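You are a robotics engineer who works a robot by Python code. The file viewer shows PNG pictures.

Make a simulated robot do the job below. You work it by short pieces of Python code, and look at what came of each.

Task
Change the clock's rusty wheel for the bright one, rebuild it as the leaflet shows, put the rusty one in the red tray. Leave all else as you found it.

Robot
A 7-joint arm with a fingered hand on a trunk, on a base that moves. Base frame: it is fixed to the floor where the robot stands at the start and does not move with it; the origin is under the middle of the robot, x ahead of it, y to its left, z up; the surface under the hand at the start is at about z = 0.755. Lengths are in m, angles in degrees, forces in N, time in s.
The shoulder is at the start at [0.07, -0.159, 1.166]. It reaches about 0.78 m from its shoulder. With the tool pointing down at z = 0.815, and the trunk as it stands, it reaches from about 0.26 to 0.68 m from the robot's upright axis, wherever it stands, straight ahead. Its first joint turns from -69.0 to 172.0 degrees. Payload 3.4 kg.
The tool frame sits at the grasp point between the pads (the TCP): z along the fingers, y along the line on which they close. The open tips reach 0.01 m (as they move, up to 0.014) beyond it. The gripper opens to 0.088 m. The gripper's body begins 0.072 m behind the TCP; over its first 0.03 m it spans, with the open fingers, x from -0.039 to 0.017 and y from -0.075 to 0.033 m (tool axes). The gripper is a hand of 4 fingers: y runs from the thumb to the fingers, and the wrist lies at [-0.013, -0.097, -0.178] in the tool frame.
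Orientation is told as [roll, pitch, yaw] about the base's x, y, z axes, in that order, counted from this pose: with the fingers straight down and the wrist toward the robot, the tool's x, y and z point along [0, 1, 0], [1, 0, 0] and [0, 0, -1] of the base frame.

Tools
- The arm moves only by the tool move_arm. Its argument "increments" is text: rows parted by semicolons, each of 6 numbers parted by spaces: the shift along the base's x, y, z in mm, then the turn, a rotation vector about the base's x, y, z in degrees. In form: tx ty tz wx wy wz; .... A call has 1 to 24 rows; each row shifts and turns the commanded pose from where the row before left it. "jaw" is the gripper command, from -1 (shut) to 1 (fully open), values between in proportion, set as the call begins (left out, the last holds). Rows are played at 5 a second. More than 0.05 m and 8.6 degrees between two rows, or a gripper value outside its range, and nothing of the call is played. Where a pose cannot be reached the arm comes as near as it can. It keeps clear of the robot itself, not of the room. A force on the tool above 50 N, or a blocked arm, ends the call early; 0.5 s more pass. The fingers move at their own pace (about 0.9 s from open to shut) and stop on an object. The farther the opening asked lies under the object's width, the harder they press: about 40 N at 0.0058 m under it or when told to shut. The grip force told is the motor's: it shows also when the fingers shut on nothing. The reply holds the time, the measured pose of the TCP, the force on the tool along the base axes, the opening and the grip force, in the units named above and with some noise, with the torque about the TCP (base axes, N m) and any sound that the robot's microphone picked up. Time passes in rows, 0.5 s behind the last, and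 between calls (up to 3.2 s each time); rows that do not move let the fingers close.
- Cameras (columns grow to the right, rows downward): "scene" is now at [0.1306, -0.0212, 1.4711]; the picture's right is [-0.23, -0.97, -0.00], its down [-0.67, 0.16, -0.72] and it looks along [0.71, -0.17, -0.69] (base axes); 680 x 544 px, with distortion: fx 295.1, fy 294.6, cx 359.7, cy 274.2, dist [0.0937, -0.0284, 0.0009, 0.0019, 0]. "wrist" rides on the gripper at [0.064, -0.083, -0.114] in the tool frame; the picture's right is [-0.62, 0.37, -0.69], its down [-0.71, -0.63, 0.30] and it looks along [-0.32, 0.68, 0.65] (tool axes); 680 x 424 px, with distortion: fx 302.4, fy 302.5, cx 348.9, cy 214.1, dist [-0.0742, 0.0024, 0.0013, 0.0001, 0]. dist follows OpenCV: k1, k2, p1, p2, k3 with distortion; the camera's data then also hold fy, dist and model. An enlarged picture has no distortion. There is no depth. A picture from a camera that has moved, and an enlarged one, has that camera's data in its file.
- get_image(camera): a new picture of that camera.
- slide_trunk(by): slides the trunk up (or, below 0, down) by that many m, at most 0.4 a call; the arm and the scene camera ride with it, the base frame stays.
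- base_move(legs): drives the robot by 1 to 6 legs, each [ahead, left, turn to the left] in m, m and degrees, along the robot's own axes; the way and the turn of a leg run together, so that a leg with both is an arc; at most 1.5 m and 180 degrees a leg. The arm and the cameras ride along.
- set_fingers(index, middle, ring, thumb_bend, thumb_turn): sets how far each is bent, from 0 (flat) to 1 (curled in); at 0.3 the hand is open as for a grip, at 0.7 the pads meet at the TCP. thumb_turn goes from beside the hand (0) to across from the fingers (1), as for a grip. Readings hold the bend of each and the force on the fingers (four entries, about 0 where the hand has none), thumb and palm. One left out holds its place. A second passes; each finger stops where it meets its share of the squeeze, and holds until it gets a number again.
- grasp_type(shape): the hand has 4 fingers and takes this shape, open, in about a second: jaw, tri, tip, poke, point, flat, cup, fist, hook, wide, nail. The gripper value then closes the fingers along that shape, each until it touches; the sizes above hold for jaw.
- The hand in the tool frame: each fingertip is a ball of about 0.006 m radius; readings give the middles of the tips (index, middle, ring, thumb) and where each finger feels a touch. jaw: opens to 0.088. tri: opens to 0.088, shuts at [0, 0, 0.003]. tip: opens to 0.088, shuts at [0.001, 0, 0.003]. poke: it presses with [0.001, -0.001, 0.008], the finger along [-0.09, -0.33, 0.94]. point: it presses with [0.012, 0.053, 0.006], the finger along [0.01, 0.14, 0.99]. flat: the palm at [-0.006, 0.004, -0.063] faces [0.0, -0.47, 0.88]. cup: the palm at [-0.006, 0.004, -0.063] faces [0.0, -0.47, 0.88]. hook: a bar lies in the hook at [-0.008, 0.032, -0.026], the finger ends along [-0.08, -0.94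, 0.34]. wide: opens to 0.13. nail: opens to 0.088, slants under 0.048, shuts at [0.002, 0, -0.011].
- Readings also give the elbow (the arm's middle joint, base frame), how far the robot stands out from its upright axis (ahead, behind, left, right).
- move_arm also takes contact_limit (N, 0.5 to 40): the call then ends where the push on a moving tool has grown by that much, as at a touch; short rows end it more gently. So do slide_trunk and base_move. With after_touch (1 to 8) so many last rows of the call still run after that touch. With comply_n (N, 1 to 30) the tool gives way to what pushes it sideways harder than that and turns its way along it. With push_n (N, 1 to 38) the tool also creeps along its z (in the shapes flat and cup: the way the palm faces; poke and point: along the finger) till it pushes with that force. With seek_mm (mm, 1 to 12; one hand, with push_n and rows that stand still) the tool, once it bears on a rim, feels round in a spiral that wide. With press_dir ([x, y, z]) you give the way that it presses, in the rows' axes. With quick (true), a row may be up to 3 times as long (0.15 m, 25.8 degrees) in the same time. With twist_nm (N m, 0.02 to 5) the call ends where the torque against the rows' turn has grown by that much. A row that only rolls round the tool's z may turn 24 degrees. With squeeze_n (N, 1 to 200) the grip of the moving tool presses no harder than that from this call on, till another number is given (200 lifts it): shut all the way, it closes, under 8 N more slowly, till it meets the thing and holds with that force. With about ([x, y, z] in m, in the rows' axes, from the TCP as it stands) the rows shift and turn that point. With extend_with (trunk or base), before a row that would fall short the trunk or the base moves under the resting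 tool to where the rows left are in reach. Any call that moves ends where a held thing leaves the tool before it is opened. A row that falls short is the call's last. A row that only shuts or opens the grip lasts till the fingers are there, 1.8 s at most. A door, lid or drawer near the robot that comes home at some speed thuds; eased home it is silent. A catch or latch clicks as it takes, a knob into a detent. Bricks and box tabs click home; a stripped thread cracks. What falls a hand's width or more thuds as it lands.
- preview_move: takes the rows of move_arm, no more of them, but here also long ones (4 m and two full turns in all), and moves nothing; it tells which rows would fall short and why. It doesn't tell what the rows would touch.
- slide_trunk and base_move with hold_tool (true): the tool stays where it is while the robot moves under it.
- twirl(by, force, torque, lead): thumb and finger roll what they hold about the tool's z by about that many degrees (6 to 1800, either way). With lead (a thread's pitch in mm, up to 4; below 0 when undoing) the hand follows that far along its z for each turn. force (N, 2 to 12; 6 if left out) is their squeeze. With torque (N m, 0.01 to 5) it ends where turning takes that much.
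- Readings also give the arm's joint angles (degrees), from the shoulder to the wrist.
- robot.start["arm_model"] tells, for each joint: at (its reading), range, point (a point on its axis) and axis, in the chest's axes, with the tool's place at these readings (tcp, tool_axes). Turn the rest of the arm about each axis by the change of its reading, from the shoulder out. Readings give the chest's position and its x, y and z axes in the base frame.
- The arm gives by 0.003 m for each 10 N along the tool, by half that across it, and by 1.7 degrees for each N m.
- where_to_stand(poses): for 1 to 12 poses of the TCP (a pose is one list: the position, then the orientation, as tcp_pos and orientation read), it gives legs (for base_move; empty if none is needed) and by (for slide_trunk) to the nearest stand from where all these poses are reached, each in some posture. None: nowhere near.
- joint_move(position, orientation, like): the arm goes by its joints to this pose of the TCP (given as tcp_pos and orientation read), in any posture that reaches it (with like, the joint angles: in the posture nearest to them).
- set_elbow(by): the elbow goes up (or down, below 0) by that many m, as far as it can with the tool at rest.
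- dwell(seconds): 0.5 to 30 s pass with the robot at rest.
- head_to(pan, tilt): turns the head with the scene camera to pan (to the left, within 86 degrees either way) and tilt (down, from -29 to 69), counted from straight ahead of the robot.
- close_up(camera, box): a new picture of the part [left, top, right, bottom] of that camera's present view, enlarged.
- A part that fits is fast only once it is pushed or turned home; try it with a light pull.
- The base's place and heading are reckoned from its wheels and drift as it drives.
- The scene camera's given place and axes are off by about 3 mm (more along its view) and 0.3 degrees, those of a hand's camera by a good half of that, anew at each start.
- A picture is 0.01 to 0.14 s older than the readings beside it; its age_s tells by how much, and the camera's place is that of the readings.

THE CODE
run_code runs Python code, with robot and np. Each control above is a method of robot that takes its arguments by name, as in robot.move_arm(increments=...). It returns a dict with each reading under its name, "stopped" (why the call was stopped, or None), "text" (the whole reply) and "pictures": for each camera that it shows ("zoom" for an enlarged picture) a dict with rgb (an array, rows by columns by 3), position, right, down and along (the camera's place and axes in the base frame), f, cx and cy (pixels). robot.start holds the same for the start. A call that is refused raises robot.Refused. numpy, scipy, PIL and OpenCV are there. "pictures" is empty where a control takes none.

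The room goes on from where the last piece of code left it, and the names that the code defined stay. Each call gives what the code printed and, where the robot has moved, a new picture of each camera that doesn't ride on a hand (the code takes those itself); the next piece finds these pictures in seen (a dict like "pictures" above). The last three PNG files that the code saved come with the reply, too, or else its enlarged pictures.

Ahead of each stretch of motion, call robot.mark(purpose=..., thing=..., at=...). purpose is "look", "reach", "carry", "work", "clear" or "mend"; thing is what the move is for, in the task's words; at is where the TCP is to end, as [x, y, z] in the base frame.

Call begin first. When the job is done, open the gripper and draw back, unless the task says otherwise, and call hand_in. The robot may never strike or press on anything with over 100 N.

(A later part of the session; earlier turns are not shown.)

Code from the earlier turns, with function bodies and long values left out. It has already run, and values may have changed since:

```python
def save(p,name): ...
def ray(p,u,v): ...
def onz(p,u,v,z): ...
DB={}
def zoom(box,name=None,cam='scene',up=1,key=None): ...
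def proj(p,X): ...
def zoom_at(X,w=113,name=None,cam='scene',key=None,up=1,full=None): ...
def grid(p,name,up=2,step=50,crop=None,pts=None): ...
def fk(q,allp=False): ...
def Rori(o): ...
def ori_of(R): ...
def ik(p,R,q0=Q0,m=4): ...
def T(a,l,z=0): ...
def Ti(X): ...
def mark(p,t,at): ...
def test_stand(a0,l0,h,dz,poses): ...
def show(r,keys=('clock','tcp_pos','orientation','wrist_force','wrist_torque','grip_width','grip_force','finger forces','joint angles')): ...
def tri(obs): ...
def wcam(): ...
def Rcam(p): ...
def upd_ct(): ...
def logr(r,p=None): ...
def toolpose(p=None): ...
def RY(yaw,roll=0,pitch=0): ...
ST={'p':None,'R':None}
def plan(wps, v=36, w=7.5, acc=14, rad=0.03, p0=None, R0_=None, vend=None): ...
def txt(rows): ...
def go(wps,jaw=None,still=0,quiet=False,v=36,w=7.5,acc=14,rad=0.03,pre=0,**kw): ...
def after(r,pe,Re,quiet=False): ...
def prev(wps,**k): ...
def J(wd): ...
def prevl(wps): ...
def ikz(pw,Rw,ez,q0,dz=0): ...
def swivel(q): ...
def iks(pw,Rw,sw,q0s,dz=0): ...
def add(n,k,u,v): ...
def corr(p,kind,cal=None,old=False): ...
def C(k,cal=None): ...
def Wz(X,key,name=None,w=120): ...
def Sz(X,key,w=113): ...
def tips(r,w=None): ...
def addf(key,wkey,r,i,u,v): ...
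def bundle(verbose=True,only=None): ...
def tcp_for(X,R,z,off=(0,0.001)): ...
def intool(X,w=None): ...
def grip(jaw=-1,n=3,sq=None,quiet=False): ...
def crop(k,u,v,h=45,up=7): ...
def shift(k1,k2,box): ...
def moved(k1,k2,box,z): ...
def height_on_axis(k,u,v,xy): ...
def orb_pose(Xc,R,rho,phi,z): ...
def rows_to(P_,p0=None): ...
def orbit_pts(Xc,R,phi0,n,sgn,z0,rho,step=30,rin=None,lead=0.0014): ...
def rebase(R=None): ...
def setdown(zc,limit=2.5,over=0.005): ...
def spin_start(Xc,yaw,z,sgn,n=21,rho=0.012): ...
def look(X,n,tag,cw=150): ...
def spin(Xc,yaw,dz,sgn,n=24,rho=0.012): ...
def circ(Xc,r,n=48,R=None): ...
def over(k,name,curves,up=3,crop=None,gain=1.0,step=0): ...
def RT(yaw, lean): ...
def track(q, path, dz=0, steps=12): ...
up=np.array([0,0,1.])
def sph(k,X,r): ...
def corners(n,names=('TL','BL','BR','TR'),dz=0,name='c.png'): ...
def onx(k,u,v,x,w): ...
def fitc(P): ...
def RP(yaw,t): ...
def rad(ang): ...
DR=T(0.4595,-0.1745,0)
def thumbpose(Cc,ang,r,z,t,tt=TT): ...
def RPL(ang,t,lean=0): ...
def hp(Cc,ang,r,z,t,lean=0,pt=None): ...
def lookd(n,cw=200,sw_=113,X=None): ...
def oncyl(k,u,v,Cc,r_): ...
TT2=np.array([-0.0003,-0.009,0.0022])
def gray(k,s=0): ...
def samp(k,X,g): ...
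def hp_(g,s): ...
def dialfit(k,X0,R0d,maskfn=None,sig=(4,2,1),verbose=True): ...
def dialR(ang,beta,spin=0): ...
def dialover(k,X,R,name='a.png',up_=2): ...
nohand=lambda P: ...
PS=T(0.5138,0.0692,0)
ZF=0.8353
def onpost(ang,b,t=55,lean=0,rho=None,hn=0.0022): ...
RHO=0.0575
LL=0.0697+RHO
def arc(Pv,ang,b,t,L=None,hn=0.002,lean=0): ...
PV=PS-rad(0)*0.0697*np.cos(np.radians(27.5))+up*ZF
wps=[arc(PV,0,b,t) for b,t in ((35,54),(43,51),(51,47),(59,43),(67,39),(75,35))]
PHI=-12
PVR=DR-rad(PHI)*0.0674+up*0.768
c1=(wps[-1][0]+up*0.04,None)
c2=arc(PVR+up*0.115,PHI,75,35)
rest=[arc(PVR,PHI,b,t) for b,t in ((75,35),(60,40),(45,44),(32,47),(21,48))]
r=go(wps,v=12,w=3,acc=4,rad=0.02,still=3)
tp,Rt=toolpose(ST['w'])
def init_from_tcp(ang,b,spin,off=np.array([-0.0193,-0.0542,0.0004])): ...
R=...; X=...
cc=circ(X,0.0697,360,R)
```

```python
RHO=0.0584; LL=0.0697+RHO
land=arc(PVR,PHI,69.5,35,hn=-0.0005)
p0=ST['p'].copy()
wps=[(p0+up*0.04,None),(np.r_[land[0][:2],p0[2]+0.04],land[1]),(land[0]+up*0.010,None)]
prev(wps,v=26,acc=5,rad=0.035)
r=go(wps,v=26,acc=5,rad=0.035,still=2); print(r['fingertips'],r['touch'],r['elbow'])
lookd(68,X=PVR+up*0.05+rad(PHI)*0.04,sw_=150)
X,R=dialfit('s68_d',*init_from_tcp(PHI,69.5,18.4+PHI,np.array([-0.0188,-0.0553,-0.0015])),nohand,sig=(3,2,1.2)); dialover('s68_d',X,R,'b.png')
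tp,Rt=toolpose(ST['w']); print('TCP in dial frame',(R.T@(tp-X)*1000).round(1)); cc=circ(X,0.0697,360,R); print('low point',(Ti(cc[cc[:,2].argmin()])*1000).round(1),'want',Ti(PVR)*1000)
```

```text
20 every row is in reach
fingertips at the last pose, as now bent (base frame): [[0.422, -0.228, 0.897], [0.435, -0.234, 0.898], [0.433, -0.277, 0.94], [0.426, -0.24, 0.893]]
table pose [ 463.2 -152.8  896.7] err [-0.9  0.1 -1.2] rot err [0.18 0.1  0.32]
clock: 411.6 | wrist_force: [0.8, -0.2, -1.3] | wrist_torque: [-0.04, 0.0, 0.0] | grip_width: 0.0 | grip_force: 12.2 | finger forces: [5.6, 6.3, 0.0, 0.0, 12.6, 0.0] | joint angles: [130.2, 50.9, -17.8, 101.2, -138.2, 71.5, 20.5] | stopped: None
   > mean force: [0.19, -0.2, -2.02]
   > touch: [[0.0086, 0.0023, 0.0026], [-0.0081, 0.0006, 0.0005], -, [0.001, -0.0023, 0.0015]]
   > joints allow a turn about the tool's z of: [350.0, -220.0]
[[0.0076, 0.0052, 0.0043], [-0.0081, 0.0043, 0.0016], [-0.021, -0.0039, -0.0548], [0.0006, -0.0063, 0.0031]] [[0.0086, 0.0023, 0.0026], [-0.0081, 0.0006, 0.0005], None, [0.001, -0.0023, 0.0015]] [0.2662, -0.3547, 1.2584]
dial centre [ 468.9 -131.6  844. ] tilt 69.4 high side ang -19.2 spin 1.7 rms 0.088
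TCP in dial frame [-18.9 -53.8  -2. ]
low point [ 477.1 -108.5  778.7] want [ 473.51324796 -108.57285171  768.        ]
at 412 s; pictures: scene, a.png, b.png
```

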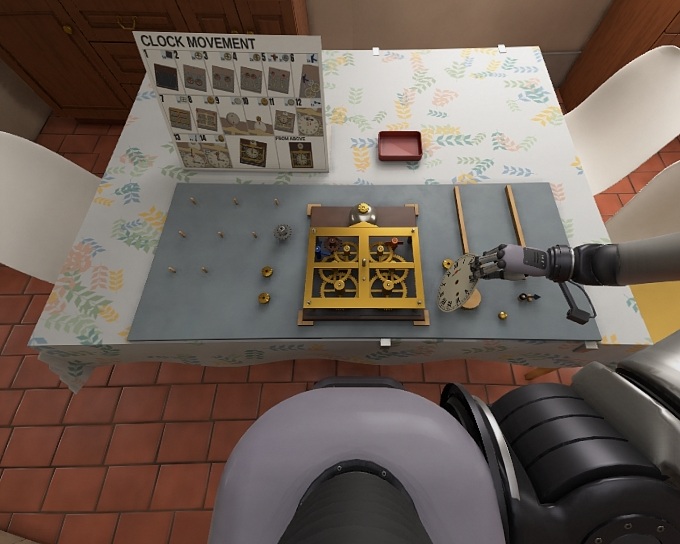

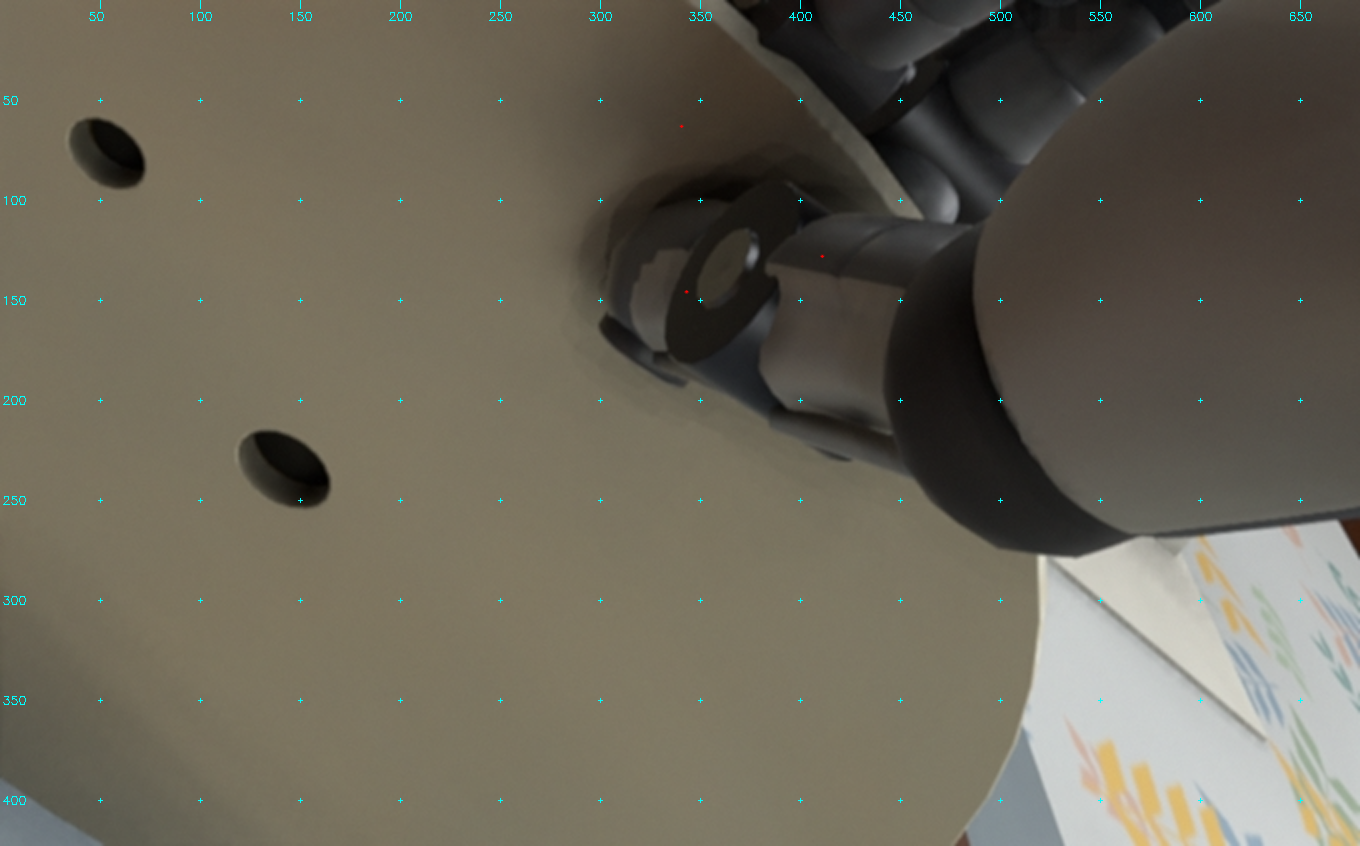

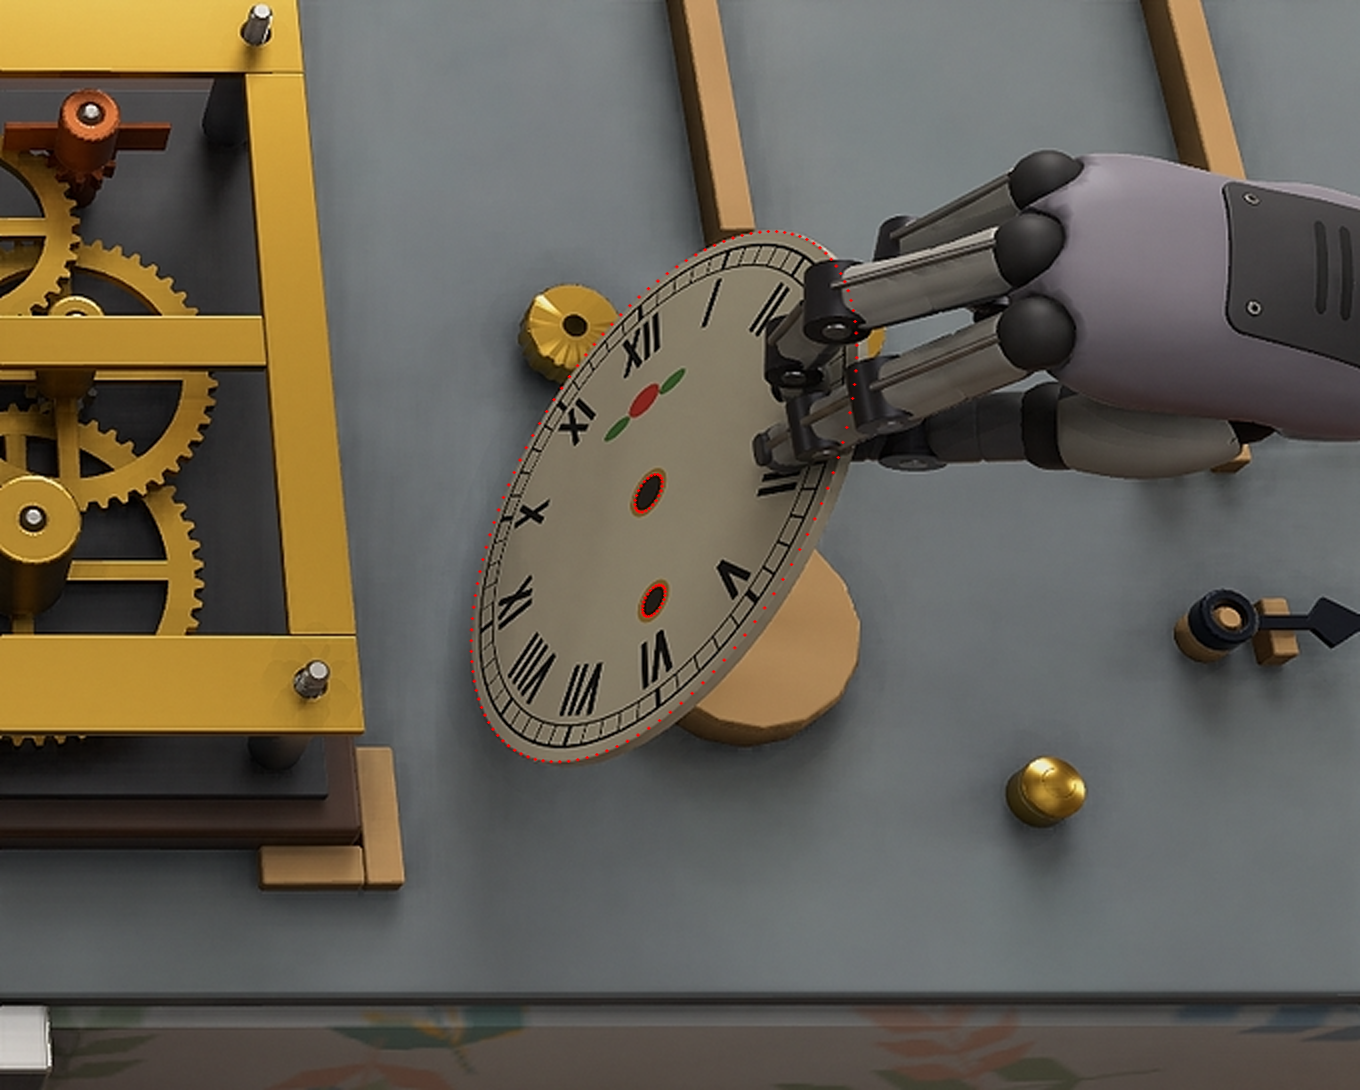

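```python
PHI=-13; PVR=DR-rad(PHI)*0.0674+up*0.768; LL=0.1275
wps=[arc(PVR,PHI,b,t,hn=hn) for b,t,hn in ((69.5,35,0),(62,38,0.0005),(54,41,0.001),(46,44,0.001),(38,46,0.0015),(30,47,0.002),(22,48,0.003))]
print((Ti(wps[0][0]-ST['p'])*1000).round(1))
prev(wps,v=9,w=3,acc=3,rad=0.004)
r=go(wps,v=9,w=3,acc=3,rad=0.004,still=2,contact_limit=9); print(r['fingertips'],r['touch'],r['elbow'])
lookd(69,X=DR+up*0.79+rad(PHI)*0.03,sw_=130)
X,R=dialfit('s69_d',*init_from_tcp(PHI-5,22,5),nohand,sig=(4,2,1.2)); dialover('s69_d',X,R,'b.png')
tp,Rt=toolpose(ST['w']); print('TCP in dial frame',(R.T@(tp-X)*1000).round(1)); cc=circ(X,0.0697,360,R); print('low point',(Ti(cc[cc[:,2].argmin()])*1000).round(1),'want',Ti(PVR)*1000)
```

```text
[  0.5   0.6 -10.4]
16 every row is in reach
fingertips at the last pose, as now bent (base frame): [[0.394, -0.294, 0.819], [0.408, -0.302, 0.82], [0.4, -0.351, 0.852], [0.397, -0.304, 0.812]]
table pose [ 448.3 -223.6  818.8] err [ 0.  -0.7  0.3] rot err [ 0.13 -0.17  0.01]
clock: 417.1 | wrist_force: [0.5, 0.6, -0.1] | wrist_torque: [0.14, -0.11, 0.02] | grip_width: 0.0 | grip_force: 11.8 | finger forces: [3.6, 9.1, 0.1, 0.0, 12.8, 0.1] | joint angles: [84.8, 57.1, 7.4, 65.0, -134.5, 98.6, 17.7] | stopped: None
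   > mean force: [0.13, -0.16, -0.07]
   > touch: [[0.0068, -0.0016, 0.0045], [-0.0024, 0.0007, 0.0053], -, [-0.001, -0.0055, -0.0009]]
   > joints allow a turn about the tool's z of: [150.0, -200.0]
[[0.0071, 0.003, 0.0032], [-0.0057, 0.003, 0.001], [-0.021, -0.0039, -0.0548], [-0.0006, -0.0077, 0.004]] [[0.0068, -0.0016, 0.0045], [-0.0024, 0.0007, 0.0053], None, [-0.001, -0.0055, -0.0009]] [0.269, -0.3647, 1.1241]
dial centre [ 460.5 -172.9  795.4] tilt 21.9 high side ang -4.4 spin 5.8 rms 0.041
TCP in dial frame [-18.1 -54.1   2.5]
low point [ 465.2 -108.4  769.4] want [ 474.66170106 -108.82745763  768.        ]
at 417 s; pictures: scene, a.png, b.png
```

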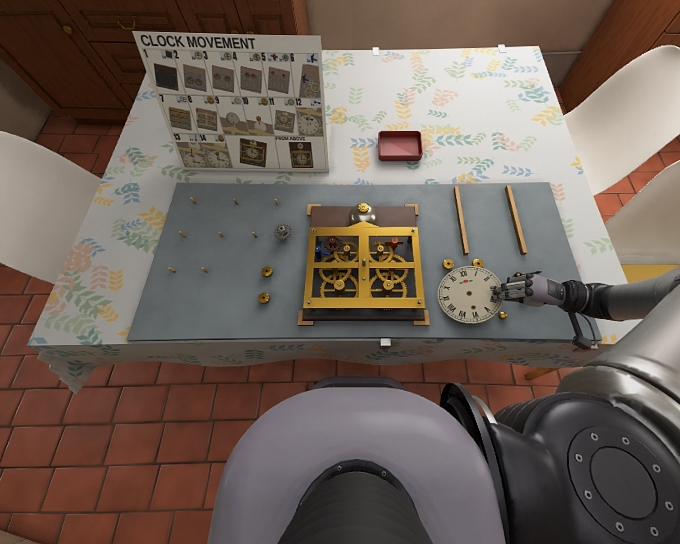

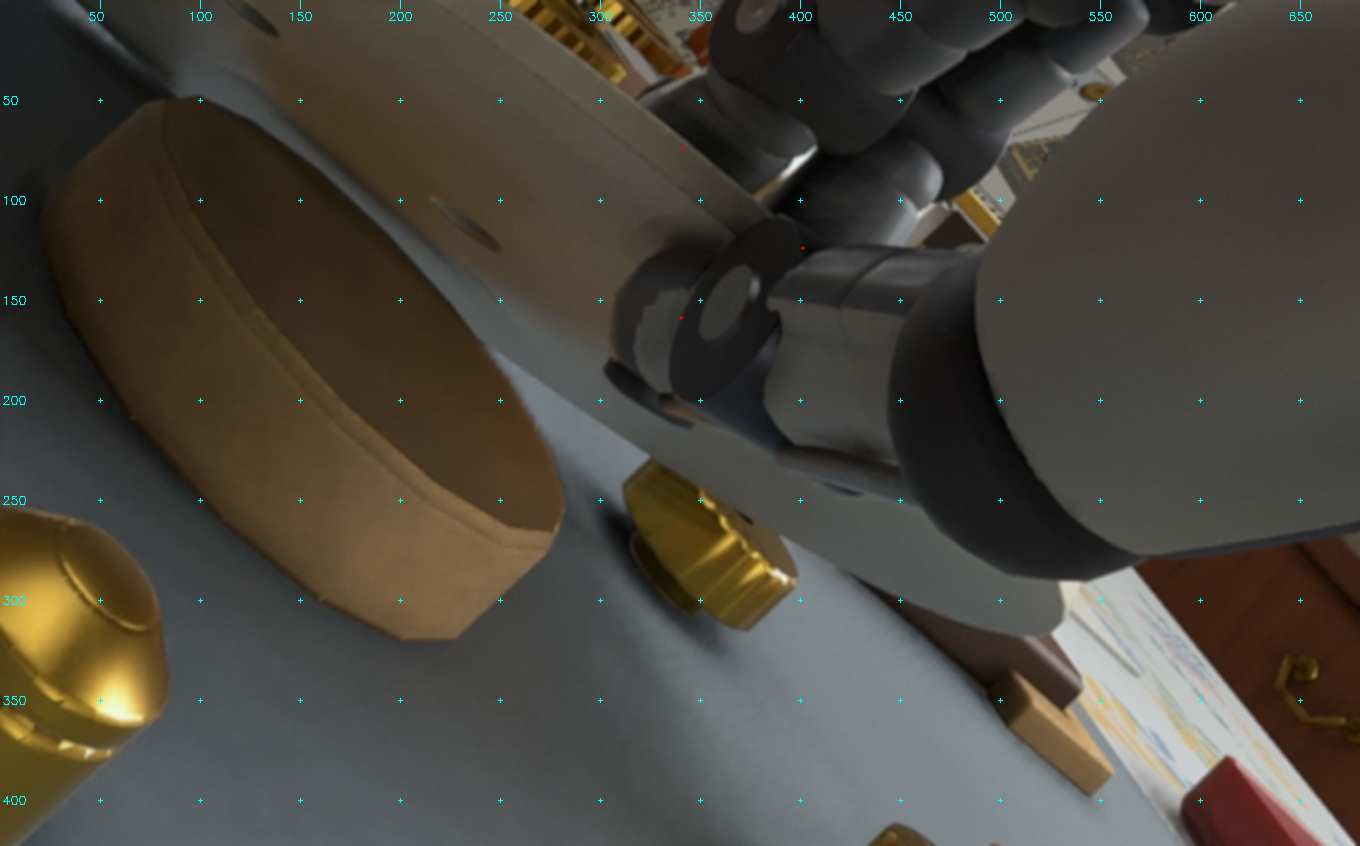

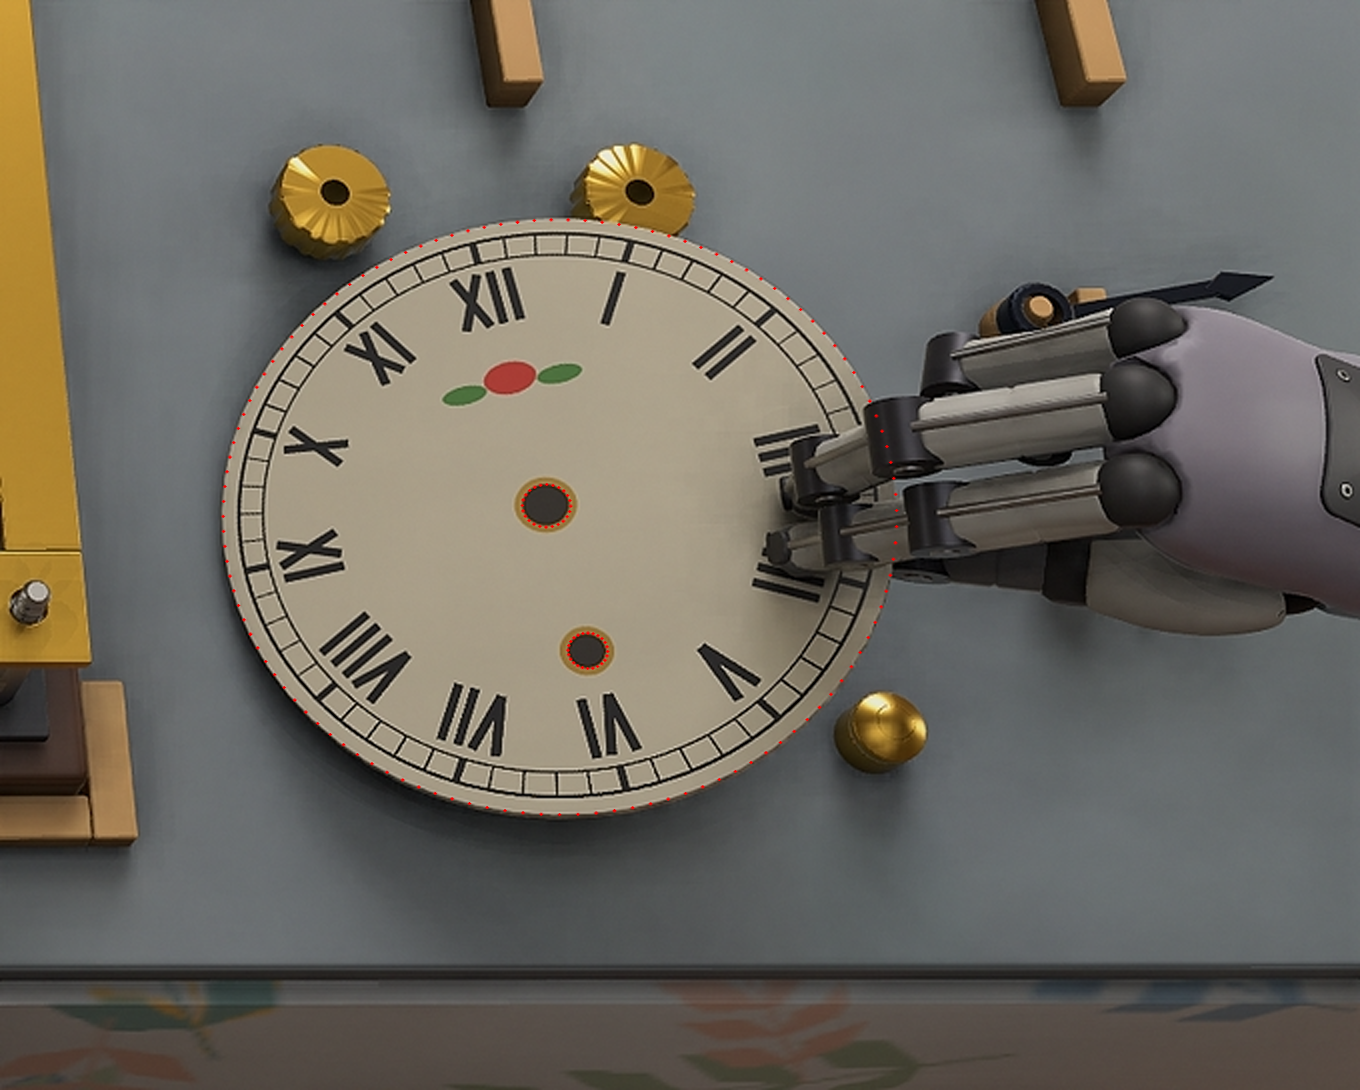

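```python
TT3=np.array([-0.0003,-0.012,0.0022]); DCR=T(0.4605,-0.174,0)
tb=ST['p']+ST['R']@TT3; print('thumb now',Ti(tb-DCR)*1000,np.linalg.norm((tb-DCR)[:2]))
wps=[hp(DCR,PHI,0.0565,0.800,47,0,TT3),hp(DCR,PHI,0.058,0.788,45,0,TT3),hp(DCR,PHI,0.061,0.7772,43,0,TT3),hp(DCR,PHI,0.072,0.7765,42,0,TT3),hp(DCR,PHI,0.081,0.778,41,0,TT3)]
mark('clear','dial',wps[-1][0])
r=go(wps,v=4.5,w=2,acc=3,rad=0.003,pre=2,still=1,jaw=J(0.012),contact_limit=6); print(r['fingertips'],r['touch'],r['elbow'])
lookd(70,X=DR+up*0.79+rad(PHI)*0.03,sw_=130)
X,R=dialfit('s70_d',DCR+up*0.7835,dialR(0,0.1,5.8),nohand,sig=(4,2,1.2)); dialover('s70_d',X,R,'b.png')
```

```text
thumb now [-13.3244671  -55.21675536 808.15406698] 0.05680168568303997
table pose [ 442.8 -246.3  785.2] err [-0.9 -0.9 -2.4] rot err [ 0.25 -0.26  0.23]
clock: 421.2 | wrist_force: [0.3, 0.7, -0.2] | wrist_torque: [0.03, 0.0, 0.0] | grip_width: 0.0126 | grip_force: 0.0 | finger forces: [0.0, 0.0, 0.0, 0.1, 0.1, 0.1] | joint angles: [79.2, 55.1, 6.9, 58.4, -132.8, 97.0, 17.1] | stopped: None
   > joints allow a turn about the tool's z of: [330.0, -200.0]
Traceback (most recent call last):
  File "code127", line 5, in <module>
    r=go(wps,v=4.5,w=2,acc=3,rad=0.003,pre=2,still=1,jaw=J(0.012),contact_limit=6); print(r['fingertips'],r['touch'],r['elbow'])
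                                                                                                          ~^^^^^^^^^
KeyError: 'touch'
at 421 s; pictures: scene
```

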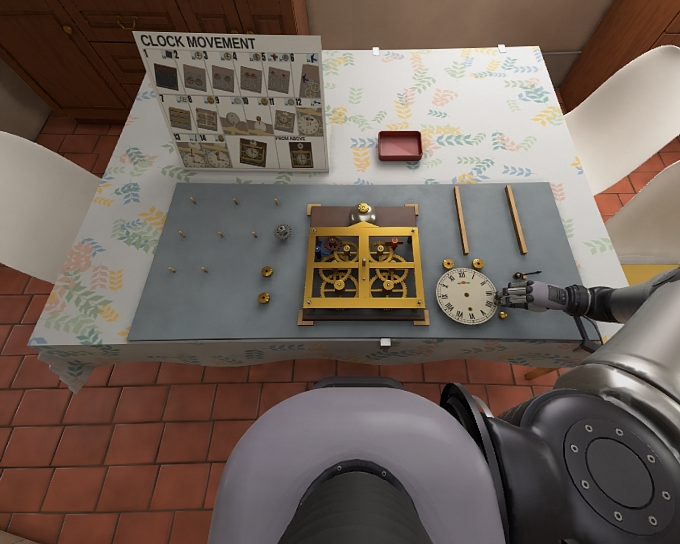

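```python
r=ST['last']; print(r['fingertips'],(np.array([Ti(t) for t in tips(r)])*1000).round(1),r['elbow'])
lookd(70,X=DR+up*0.79+rad(PHI)*0.03,sw_=130)
X,R=dialfit('s70_d',DCR+up*0.7835,dialR(0,0.1,5.8),nohand,sig=(4,2,1.2)); dialover('s70_d',X,R,'b.png')
DIALREST=(X.copy(),R.copy())
Sz(PS+up*0.835,'s70_c',w=113); grid(DB['s70_c'],'c.png',up=2)
```

```text
[[0.0072, 0.0113, 0.0039], [-0.0068, 0.0124, 0.0022], [-0.0209, -0.0057, -0.0461], [-0.0003, -0.0134, 0.0022]] [[ 438.2 -234.   789.7]
 [ 451.8 -237.3  791.7]
 [ 455.4 -284.8  816.1]
 [ 441.2 -254.8  774.7]] [0.2714, -0.3623, 1.1085]
dial centre [ 461.3 -171.2  783.2] tilt 0.0 high side ang -43.1 spin 4.7 rms 0.039
at 421 s; pictures: a.png, b.png, c.png
```

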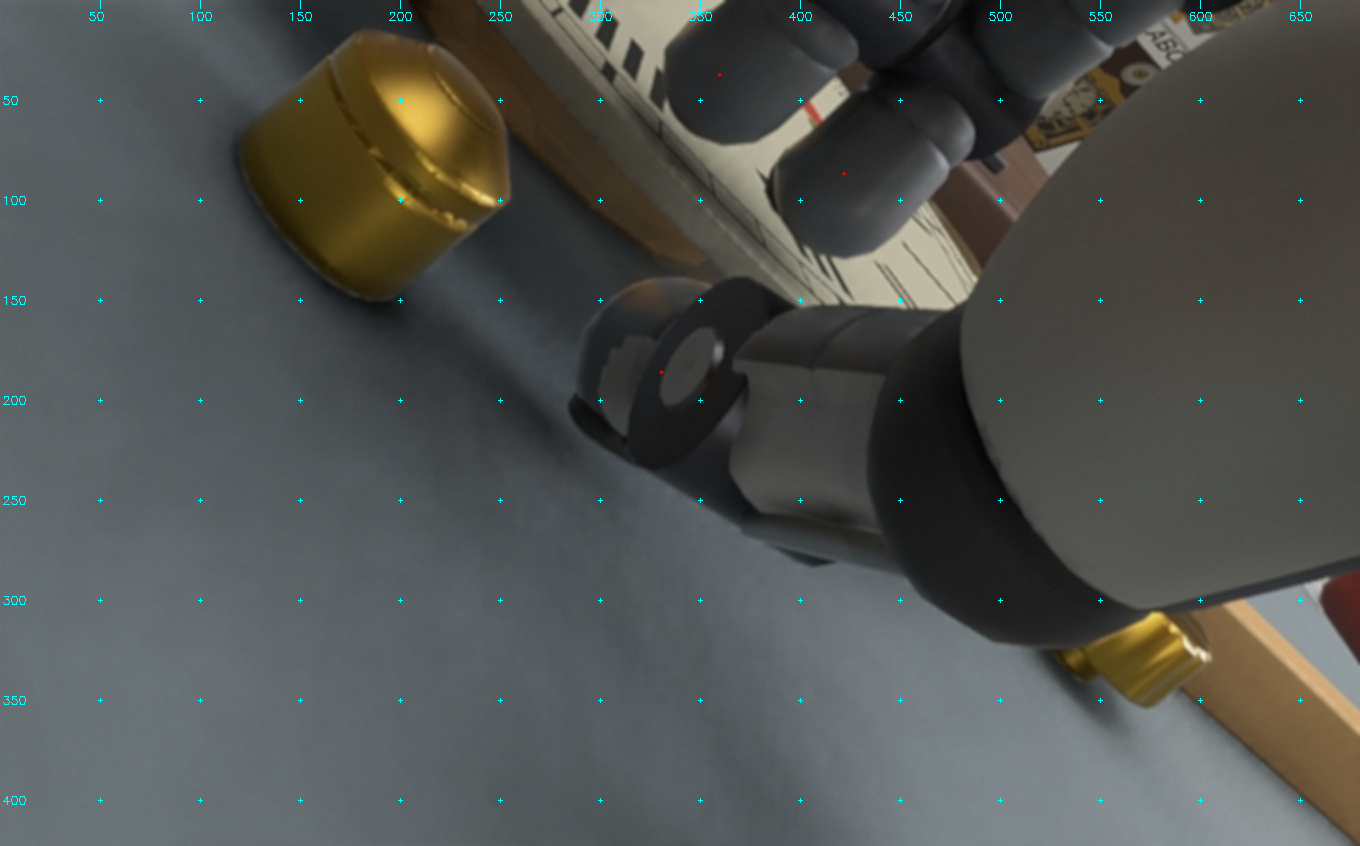

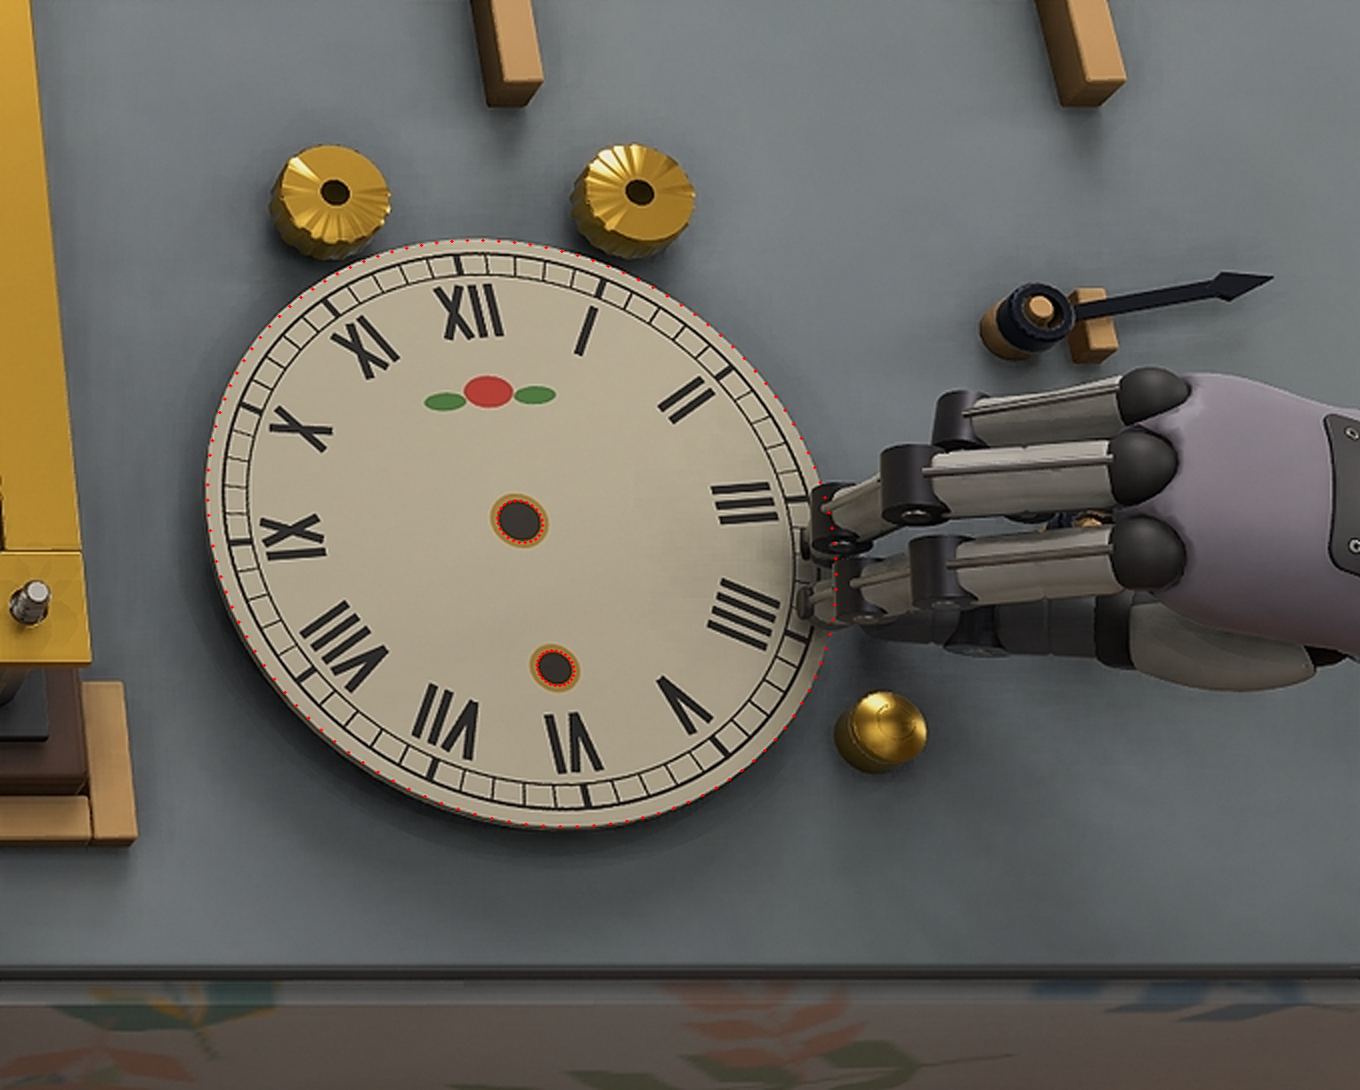

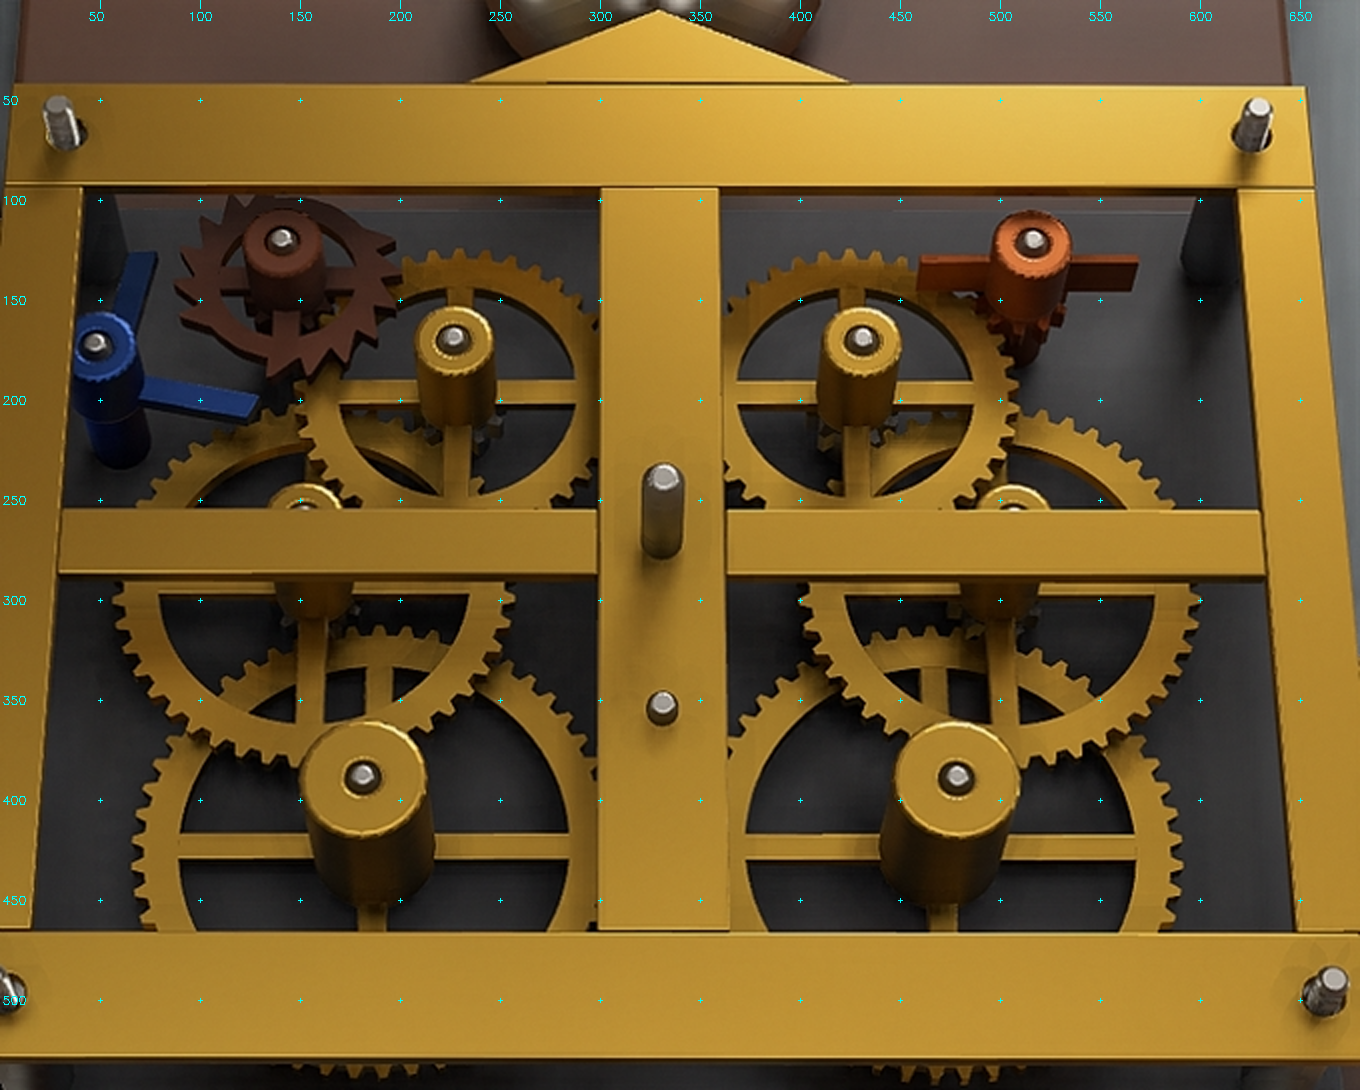

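```python
k='s70_c'
cs={n:Ti(onz(C(k),*uv,0.8353))*1000 for n,uv in dict(TL=(299.3,254.5),TR=(362.3,255),BL=(298.7,286.7),BR=(363,287.2)).items()}
print({n:v.round(1) for n,v in cs.items()}); FC=T(*(np.mean(list(cs.values()),0)/1000)); print('cross',Ti(FC)*1000,'post',Ti(onz(C(k),332,238.5,0.8631))*1000)
YF=52.7; RF=RY(YF)
pg=FC+T(0.0032+0.0005,0.0027+0.0004,0); pg[2]=0.8327
RAILC=T(0.677,-0.261,0.7806+0.003)
pr=pg+(RAILC-FC)
p0=ST['p'].copy(); Rn=ST['R']
w1=(p0+rad(PHI)*0.003+up*0.05,None); w2=(T(0.48,-0.10,0.90),RP(68,18)); w3=(pg+up*0.05,RF)
print(prevl([w1,w2,w3,(pg,RF),(pg+up*0.045,RF),(np.r_[pr[:2],pg[2]+0.045],RF),(pr,RF)]))
mark('reach','frame',pg)
wps=[w1,w2,w3,(pg+up*0.022,RF)]
prev(wps,v=30,w=6,acc=9,rad=0.04)
r=go([(p0+rad(PHI)*0.002+up*0.028,None)],v=14,acc=9)
r=go(wps,v=30,w=6,acc=9,rad=0.04,jaw=J(0.054),still=1,squeeze_n=18); print(r['fingertips'],r['elbow'])
look(FC,71,'f',cw=220)
```

```text
{'TL': array([520.9,  81. , 835.3]), 'TR': array([520.6,  57.1, 835.3]), 'BL': array([507.4,  81.2, 835.3]), 'BR': array([507.1,  57.1, 835.3])}
cross [514.0031921   69.10853396 835.3       ] post [513.5741475   69.07286828 863.1       ]
every row is in reach
17 every row is in reach
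fingertips at the last pose, as now bent (base frame): [[0.525, -0.013, 0.851], [0.535, -0.023, 0.851], [0.531, -0.045, 0.9], [0.512, -0.034, 0.851]]
table pose [ 442.2 -248.4  814. ] err [-1.  -1.  -1.5] rot err [ 0.13 -0.27  0.1 ]
clock: 422.3 | wrist_force: [-0.3, -0.2, 0.8] | wrist_torque: [0.0, -0.01, 0.01] | grip_width: 0.0126 | grip_force: 0.1 | finger forces: [0.0, 0.1, 0.0, 0.0, 0.1, 0.0] | joint angles: [89.3, 59.0, 3.5, 64.9, -138.0, 94.5, 18.6] | stopped: None
   > joints allow a turn about the tool's z of: [330.0, -200.0]
table pose [517.5  71.8 855.5] err [-0.2 -0.4  0.8] rot err [ 0.29 -0.09  0.17]
clock: 426.0 | wrist_force: [0.1, -0.5, -0.1] | wrist_torque: [-0.02, 0.03, 0.03] | grip_width: 0.0537 | grip_force: 0.0 | finger forces: [0.0, 0.0, 0.1, 0.0, 0.1, 0.1] | joint angles: [94.5, 45.9, 56.9, 122.4, -133.6, -32.5, 46.6] | stopped: None
   > joints allow a turn about the tool's z of: [140.0, -10.0]
[[0.0068, 0.0329, 0.0029], [-0.0067, 0.0325, 0.003], [-0.0209, -0.0057, -0.0461], [0.0001, -0.0341, 0.0023]] [0.3384, -0.327, 1.1718]
at 426 s; pictures: scene, a.png, b.png
```

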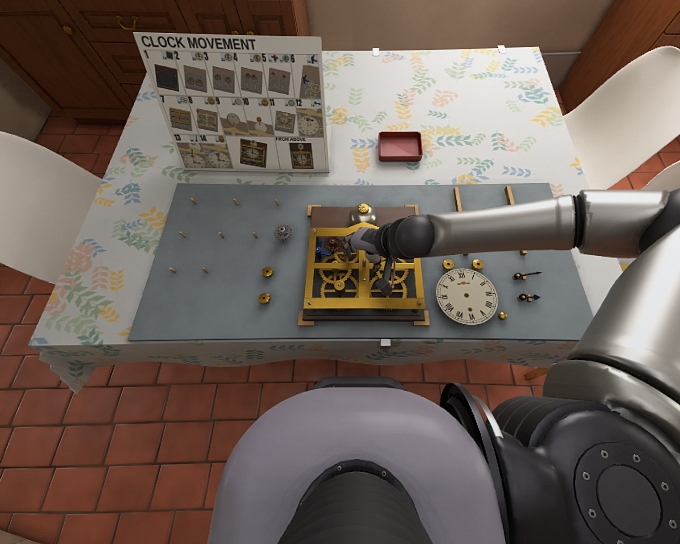

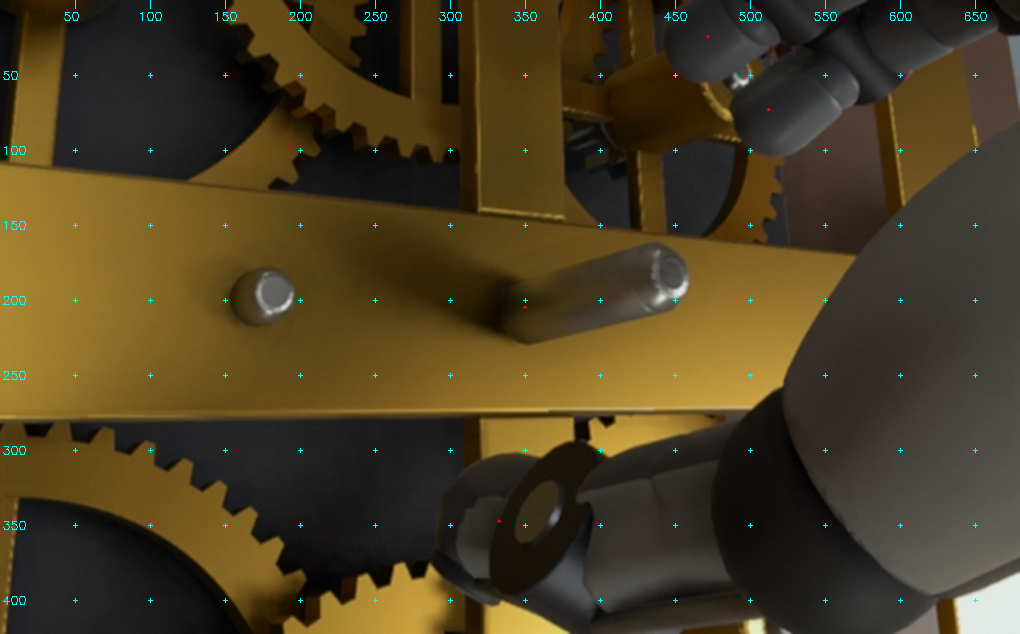

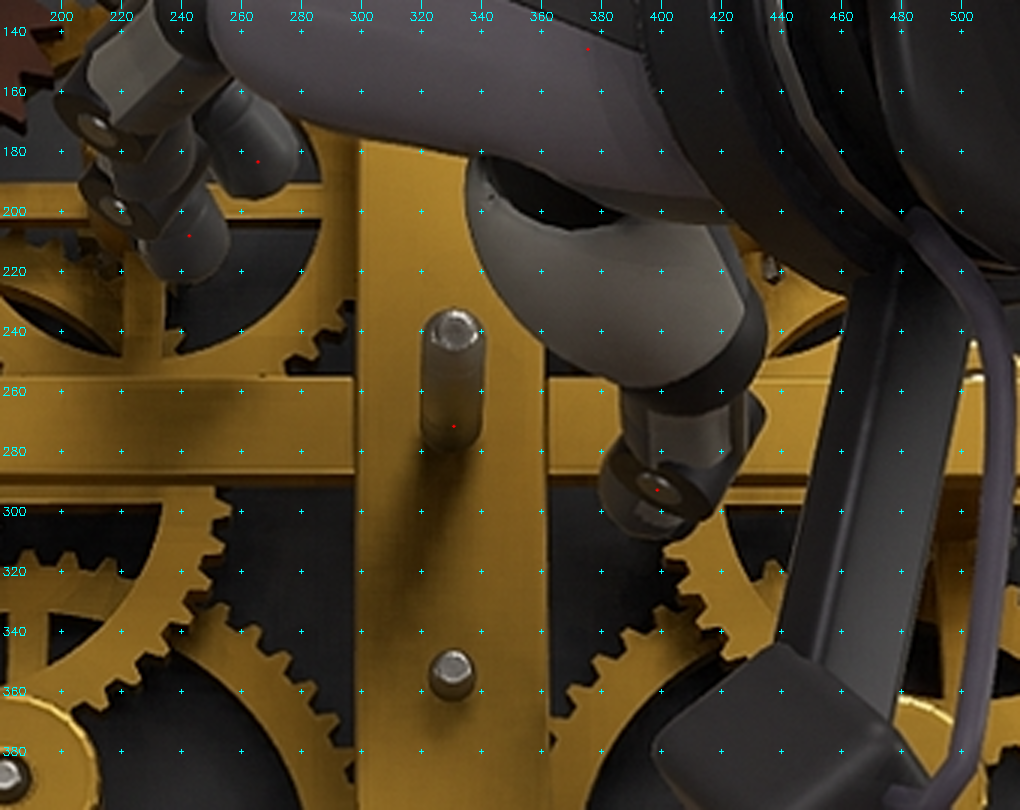

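```python
k='w71_f'
print('post',Ti(onz(C(k),446,181,0.8631))*1000,'pin',Ti(onz(C(k),181.5,196,0.8385))*1000)
for nm,uv in (('BL',(319.5,139.5)),('TL',(375,143.5)),('BR',(321,277.5))): print(nm,(Ti(onz(C(k),*uv,0.8353))*1000).round(1))
E_=onz(C(k),318.5,100,0.8353); o,d=ray(C(k),306,100); a_=T(1,0); t_=((E_-o)@a_)/(d@a_); print('underside',(o+t_*d)[2])
print(prevl([(pg,RF),(pg+up*0.045,RF),(np.r_[pr[:2],pg[2]+0.045],RF),(pr,RF)]))
q=np.array(ST['last']['joint angles'])
mid=(pg+pr)/2; mid[2]=pg[2]+0.045
for o in track(q,[(pg,RF),(pg+up*0.045,RF),(mid,RF),(np.r_[pr[:2],pg[2]+0.045],RF),(pr,RF)]): print(o)
for sw in (20,40,60,80): print(sw,[(lambda o:(o[0].round(0).tolist(),round(o[1],1)))(iks(pr,RF,sw,[s])) for s in (q,np.array([90,70,30,50,-60,30,0.]))])
print(swivel(q))
```

```text
post [512.72340276  68.39124619 863.1       ] pin [479.58000268  68.576232   838.5       ]
BL [507.7  80.6 835.3]
TL [520.5  81.  835.3]
BR [507.4  56.3 835.3]
underside 0.8312292869249747
every row is in reach
(array([  90.,   45.,   57.,  120., -138.,  -31.,   48.]), np.float64(0.0), 73)
(array([  99.,   47.,   57.,  124., -128.,  -33.,   44.]), np.float64(0.0), 72)
(array([102.,  64.,  54., 103., -71., -29., -29.]), np.float64(0.0), 69)
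(array([ 86.,  56.,  71.,  52., -39., -56., -76.]), np.float64(0.0), 70)
(array([ 69.,  43.,  77.,  30., -30., -56., -91.]), np.float64(0.0), 66)
20 [([81.0, 36.0, 24.0, 30.0, -157.0, 55.0, 75.0], np.float64(0.0)), ([81.0, 36.0, 24.0, 30.0, -157.0, 55.0, 75.0], np.float64(0.0))]
40 [([80.0, 37.0, 29.0, 31.0, -163.0, 54.0, 77.0], np.float64(0.6)), ([80.0, 37.0, 29.0, 31.0, -163.0, 54.0, 77.0], np.float64(0.6))]
60 [([81.0, 37.0, 29.0, 31.0, -163.0, 54.0, 76.0], np.float64(1.3)), ([81.0, 37.0, 29.0, 31.0, -163.0, 54.0, 76.0], np.float64(1.3))]
80 [([81.0, 38.0, 30.0, 32.0, -163.0, 54.0, 76.0], np.float64(2.0)), ([81.0, 38.0, 30.0, 32.0, -163.0, 54.0, 76.0], np.float64(2.0))]
72.37095905250689
at 426 s; pictures: scene
```

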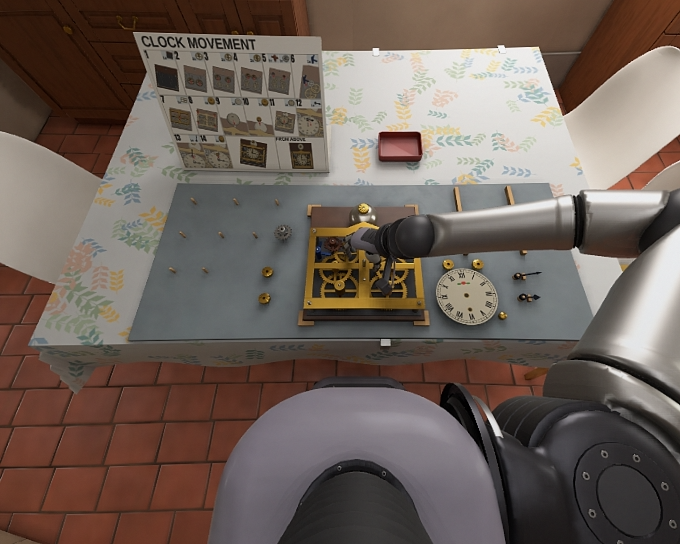

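```python
pg=T(0.5141+0.0032,0.0686+0.0027,0.8317)
r=go([(pg,RF)],v=6,acc=5,still=1,contact_limit=3); print((np.array([Ti(t) for t in tips(r)])*1000).round(1))
if r['stopped'] is None:
    r=grip(-1,3,20); print(r.get('touch')); print((np.array([Ti(t) for t in tips(r)])*1000).round(1))
look(FC,72,'f',cw=220); corners(72)
```

```text
table pose [516.9  72.3 832.3] err [-0.4  1.   0.6] rot err [ 0.24 -0.08  0.36]
clock: 427.6 | wrist_force: [0.4, 0.2, 0.3] | wrist_torque: [0.0, -0.01, 0.01] | grip_width: 0.0537 | grip_force: 0.1 | finger forces: [0.1, 0.0, 0.0, 0.0, 0.1, 0.1] | joint angles: [90.0, 45.2, 57.1, 119.9, -138.5, -31.4, 48.2] | stopped: None
   > joints allow a turn about the tool's z of: [140.0, -20.0]
[[531.3 102.7 829.5]
 [541.8  94.2 829.4]
 [530.2  55.  878.3]
 [496.4  45.1 829.8]]
table pose [517.4  71.8 828.4] err [ 0.1  0.5 -3.3] rot err [0.02 0.13 0.22]
clock: 429.4 | wrist_force: [-2.2, -0.3, -1.3] | wrist_torque: [-0.03, 0.04, -0.07] | grip_width: 0.0274 | grip_force: 16.3 | finger forces: [8.4, 7.5, 0.0, 0.0, 16.3, 0.1] | joint angles: [89.7, 45.1, 57.1, 119.6, -138.7, -31.4, 48.3] | stopped: None
   > mean force: [-0.5, -0.2, -0.13]
   > touch: [[0.0091, 0.0186, -0.0026], [-0.0082, 0.0209, -0.0016], -, [0.0014, -0.0197, -0.0021]]
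   > joints allow a turn about the tool's z of: [140.0, -20.0]
   tips [[0.0068, 0.0182, 0.0036], [-0.0071, 0.0188, 0.0033], [-0.0213, -0.0055, -0.0509], [0.0012, -0.0192, 0.0015]]
[[0.0091, 0.0186, -0.0026], [-0.0082, 0.0209, -0.0016], None, [0.0014, -0.0197, -0.0021]]
[[522.9  90.4 824.8]
 [534.3  82.5 825. ]
 [531.1  54.5 879.2]
 [504.8  57.2 826.9]]
at 429 s; pictures: scene, a.png, b.png, c.png
```

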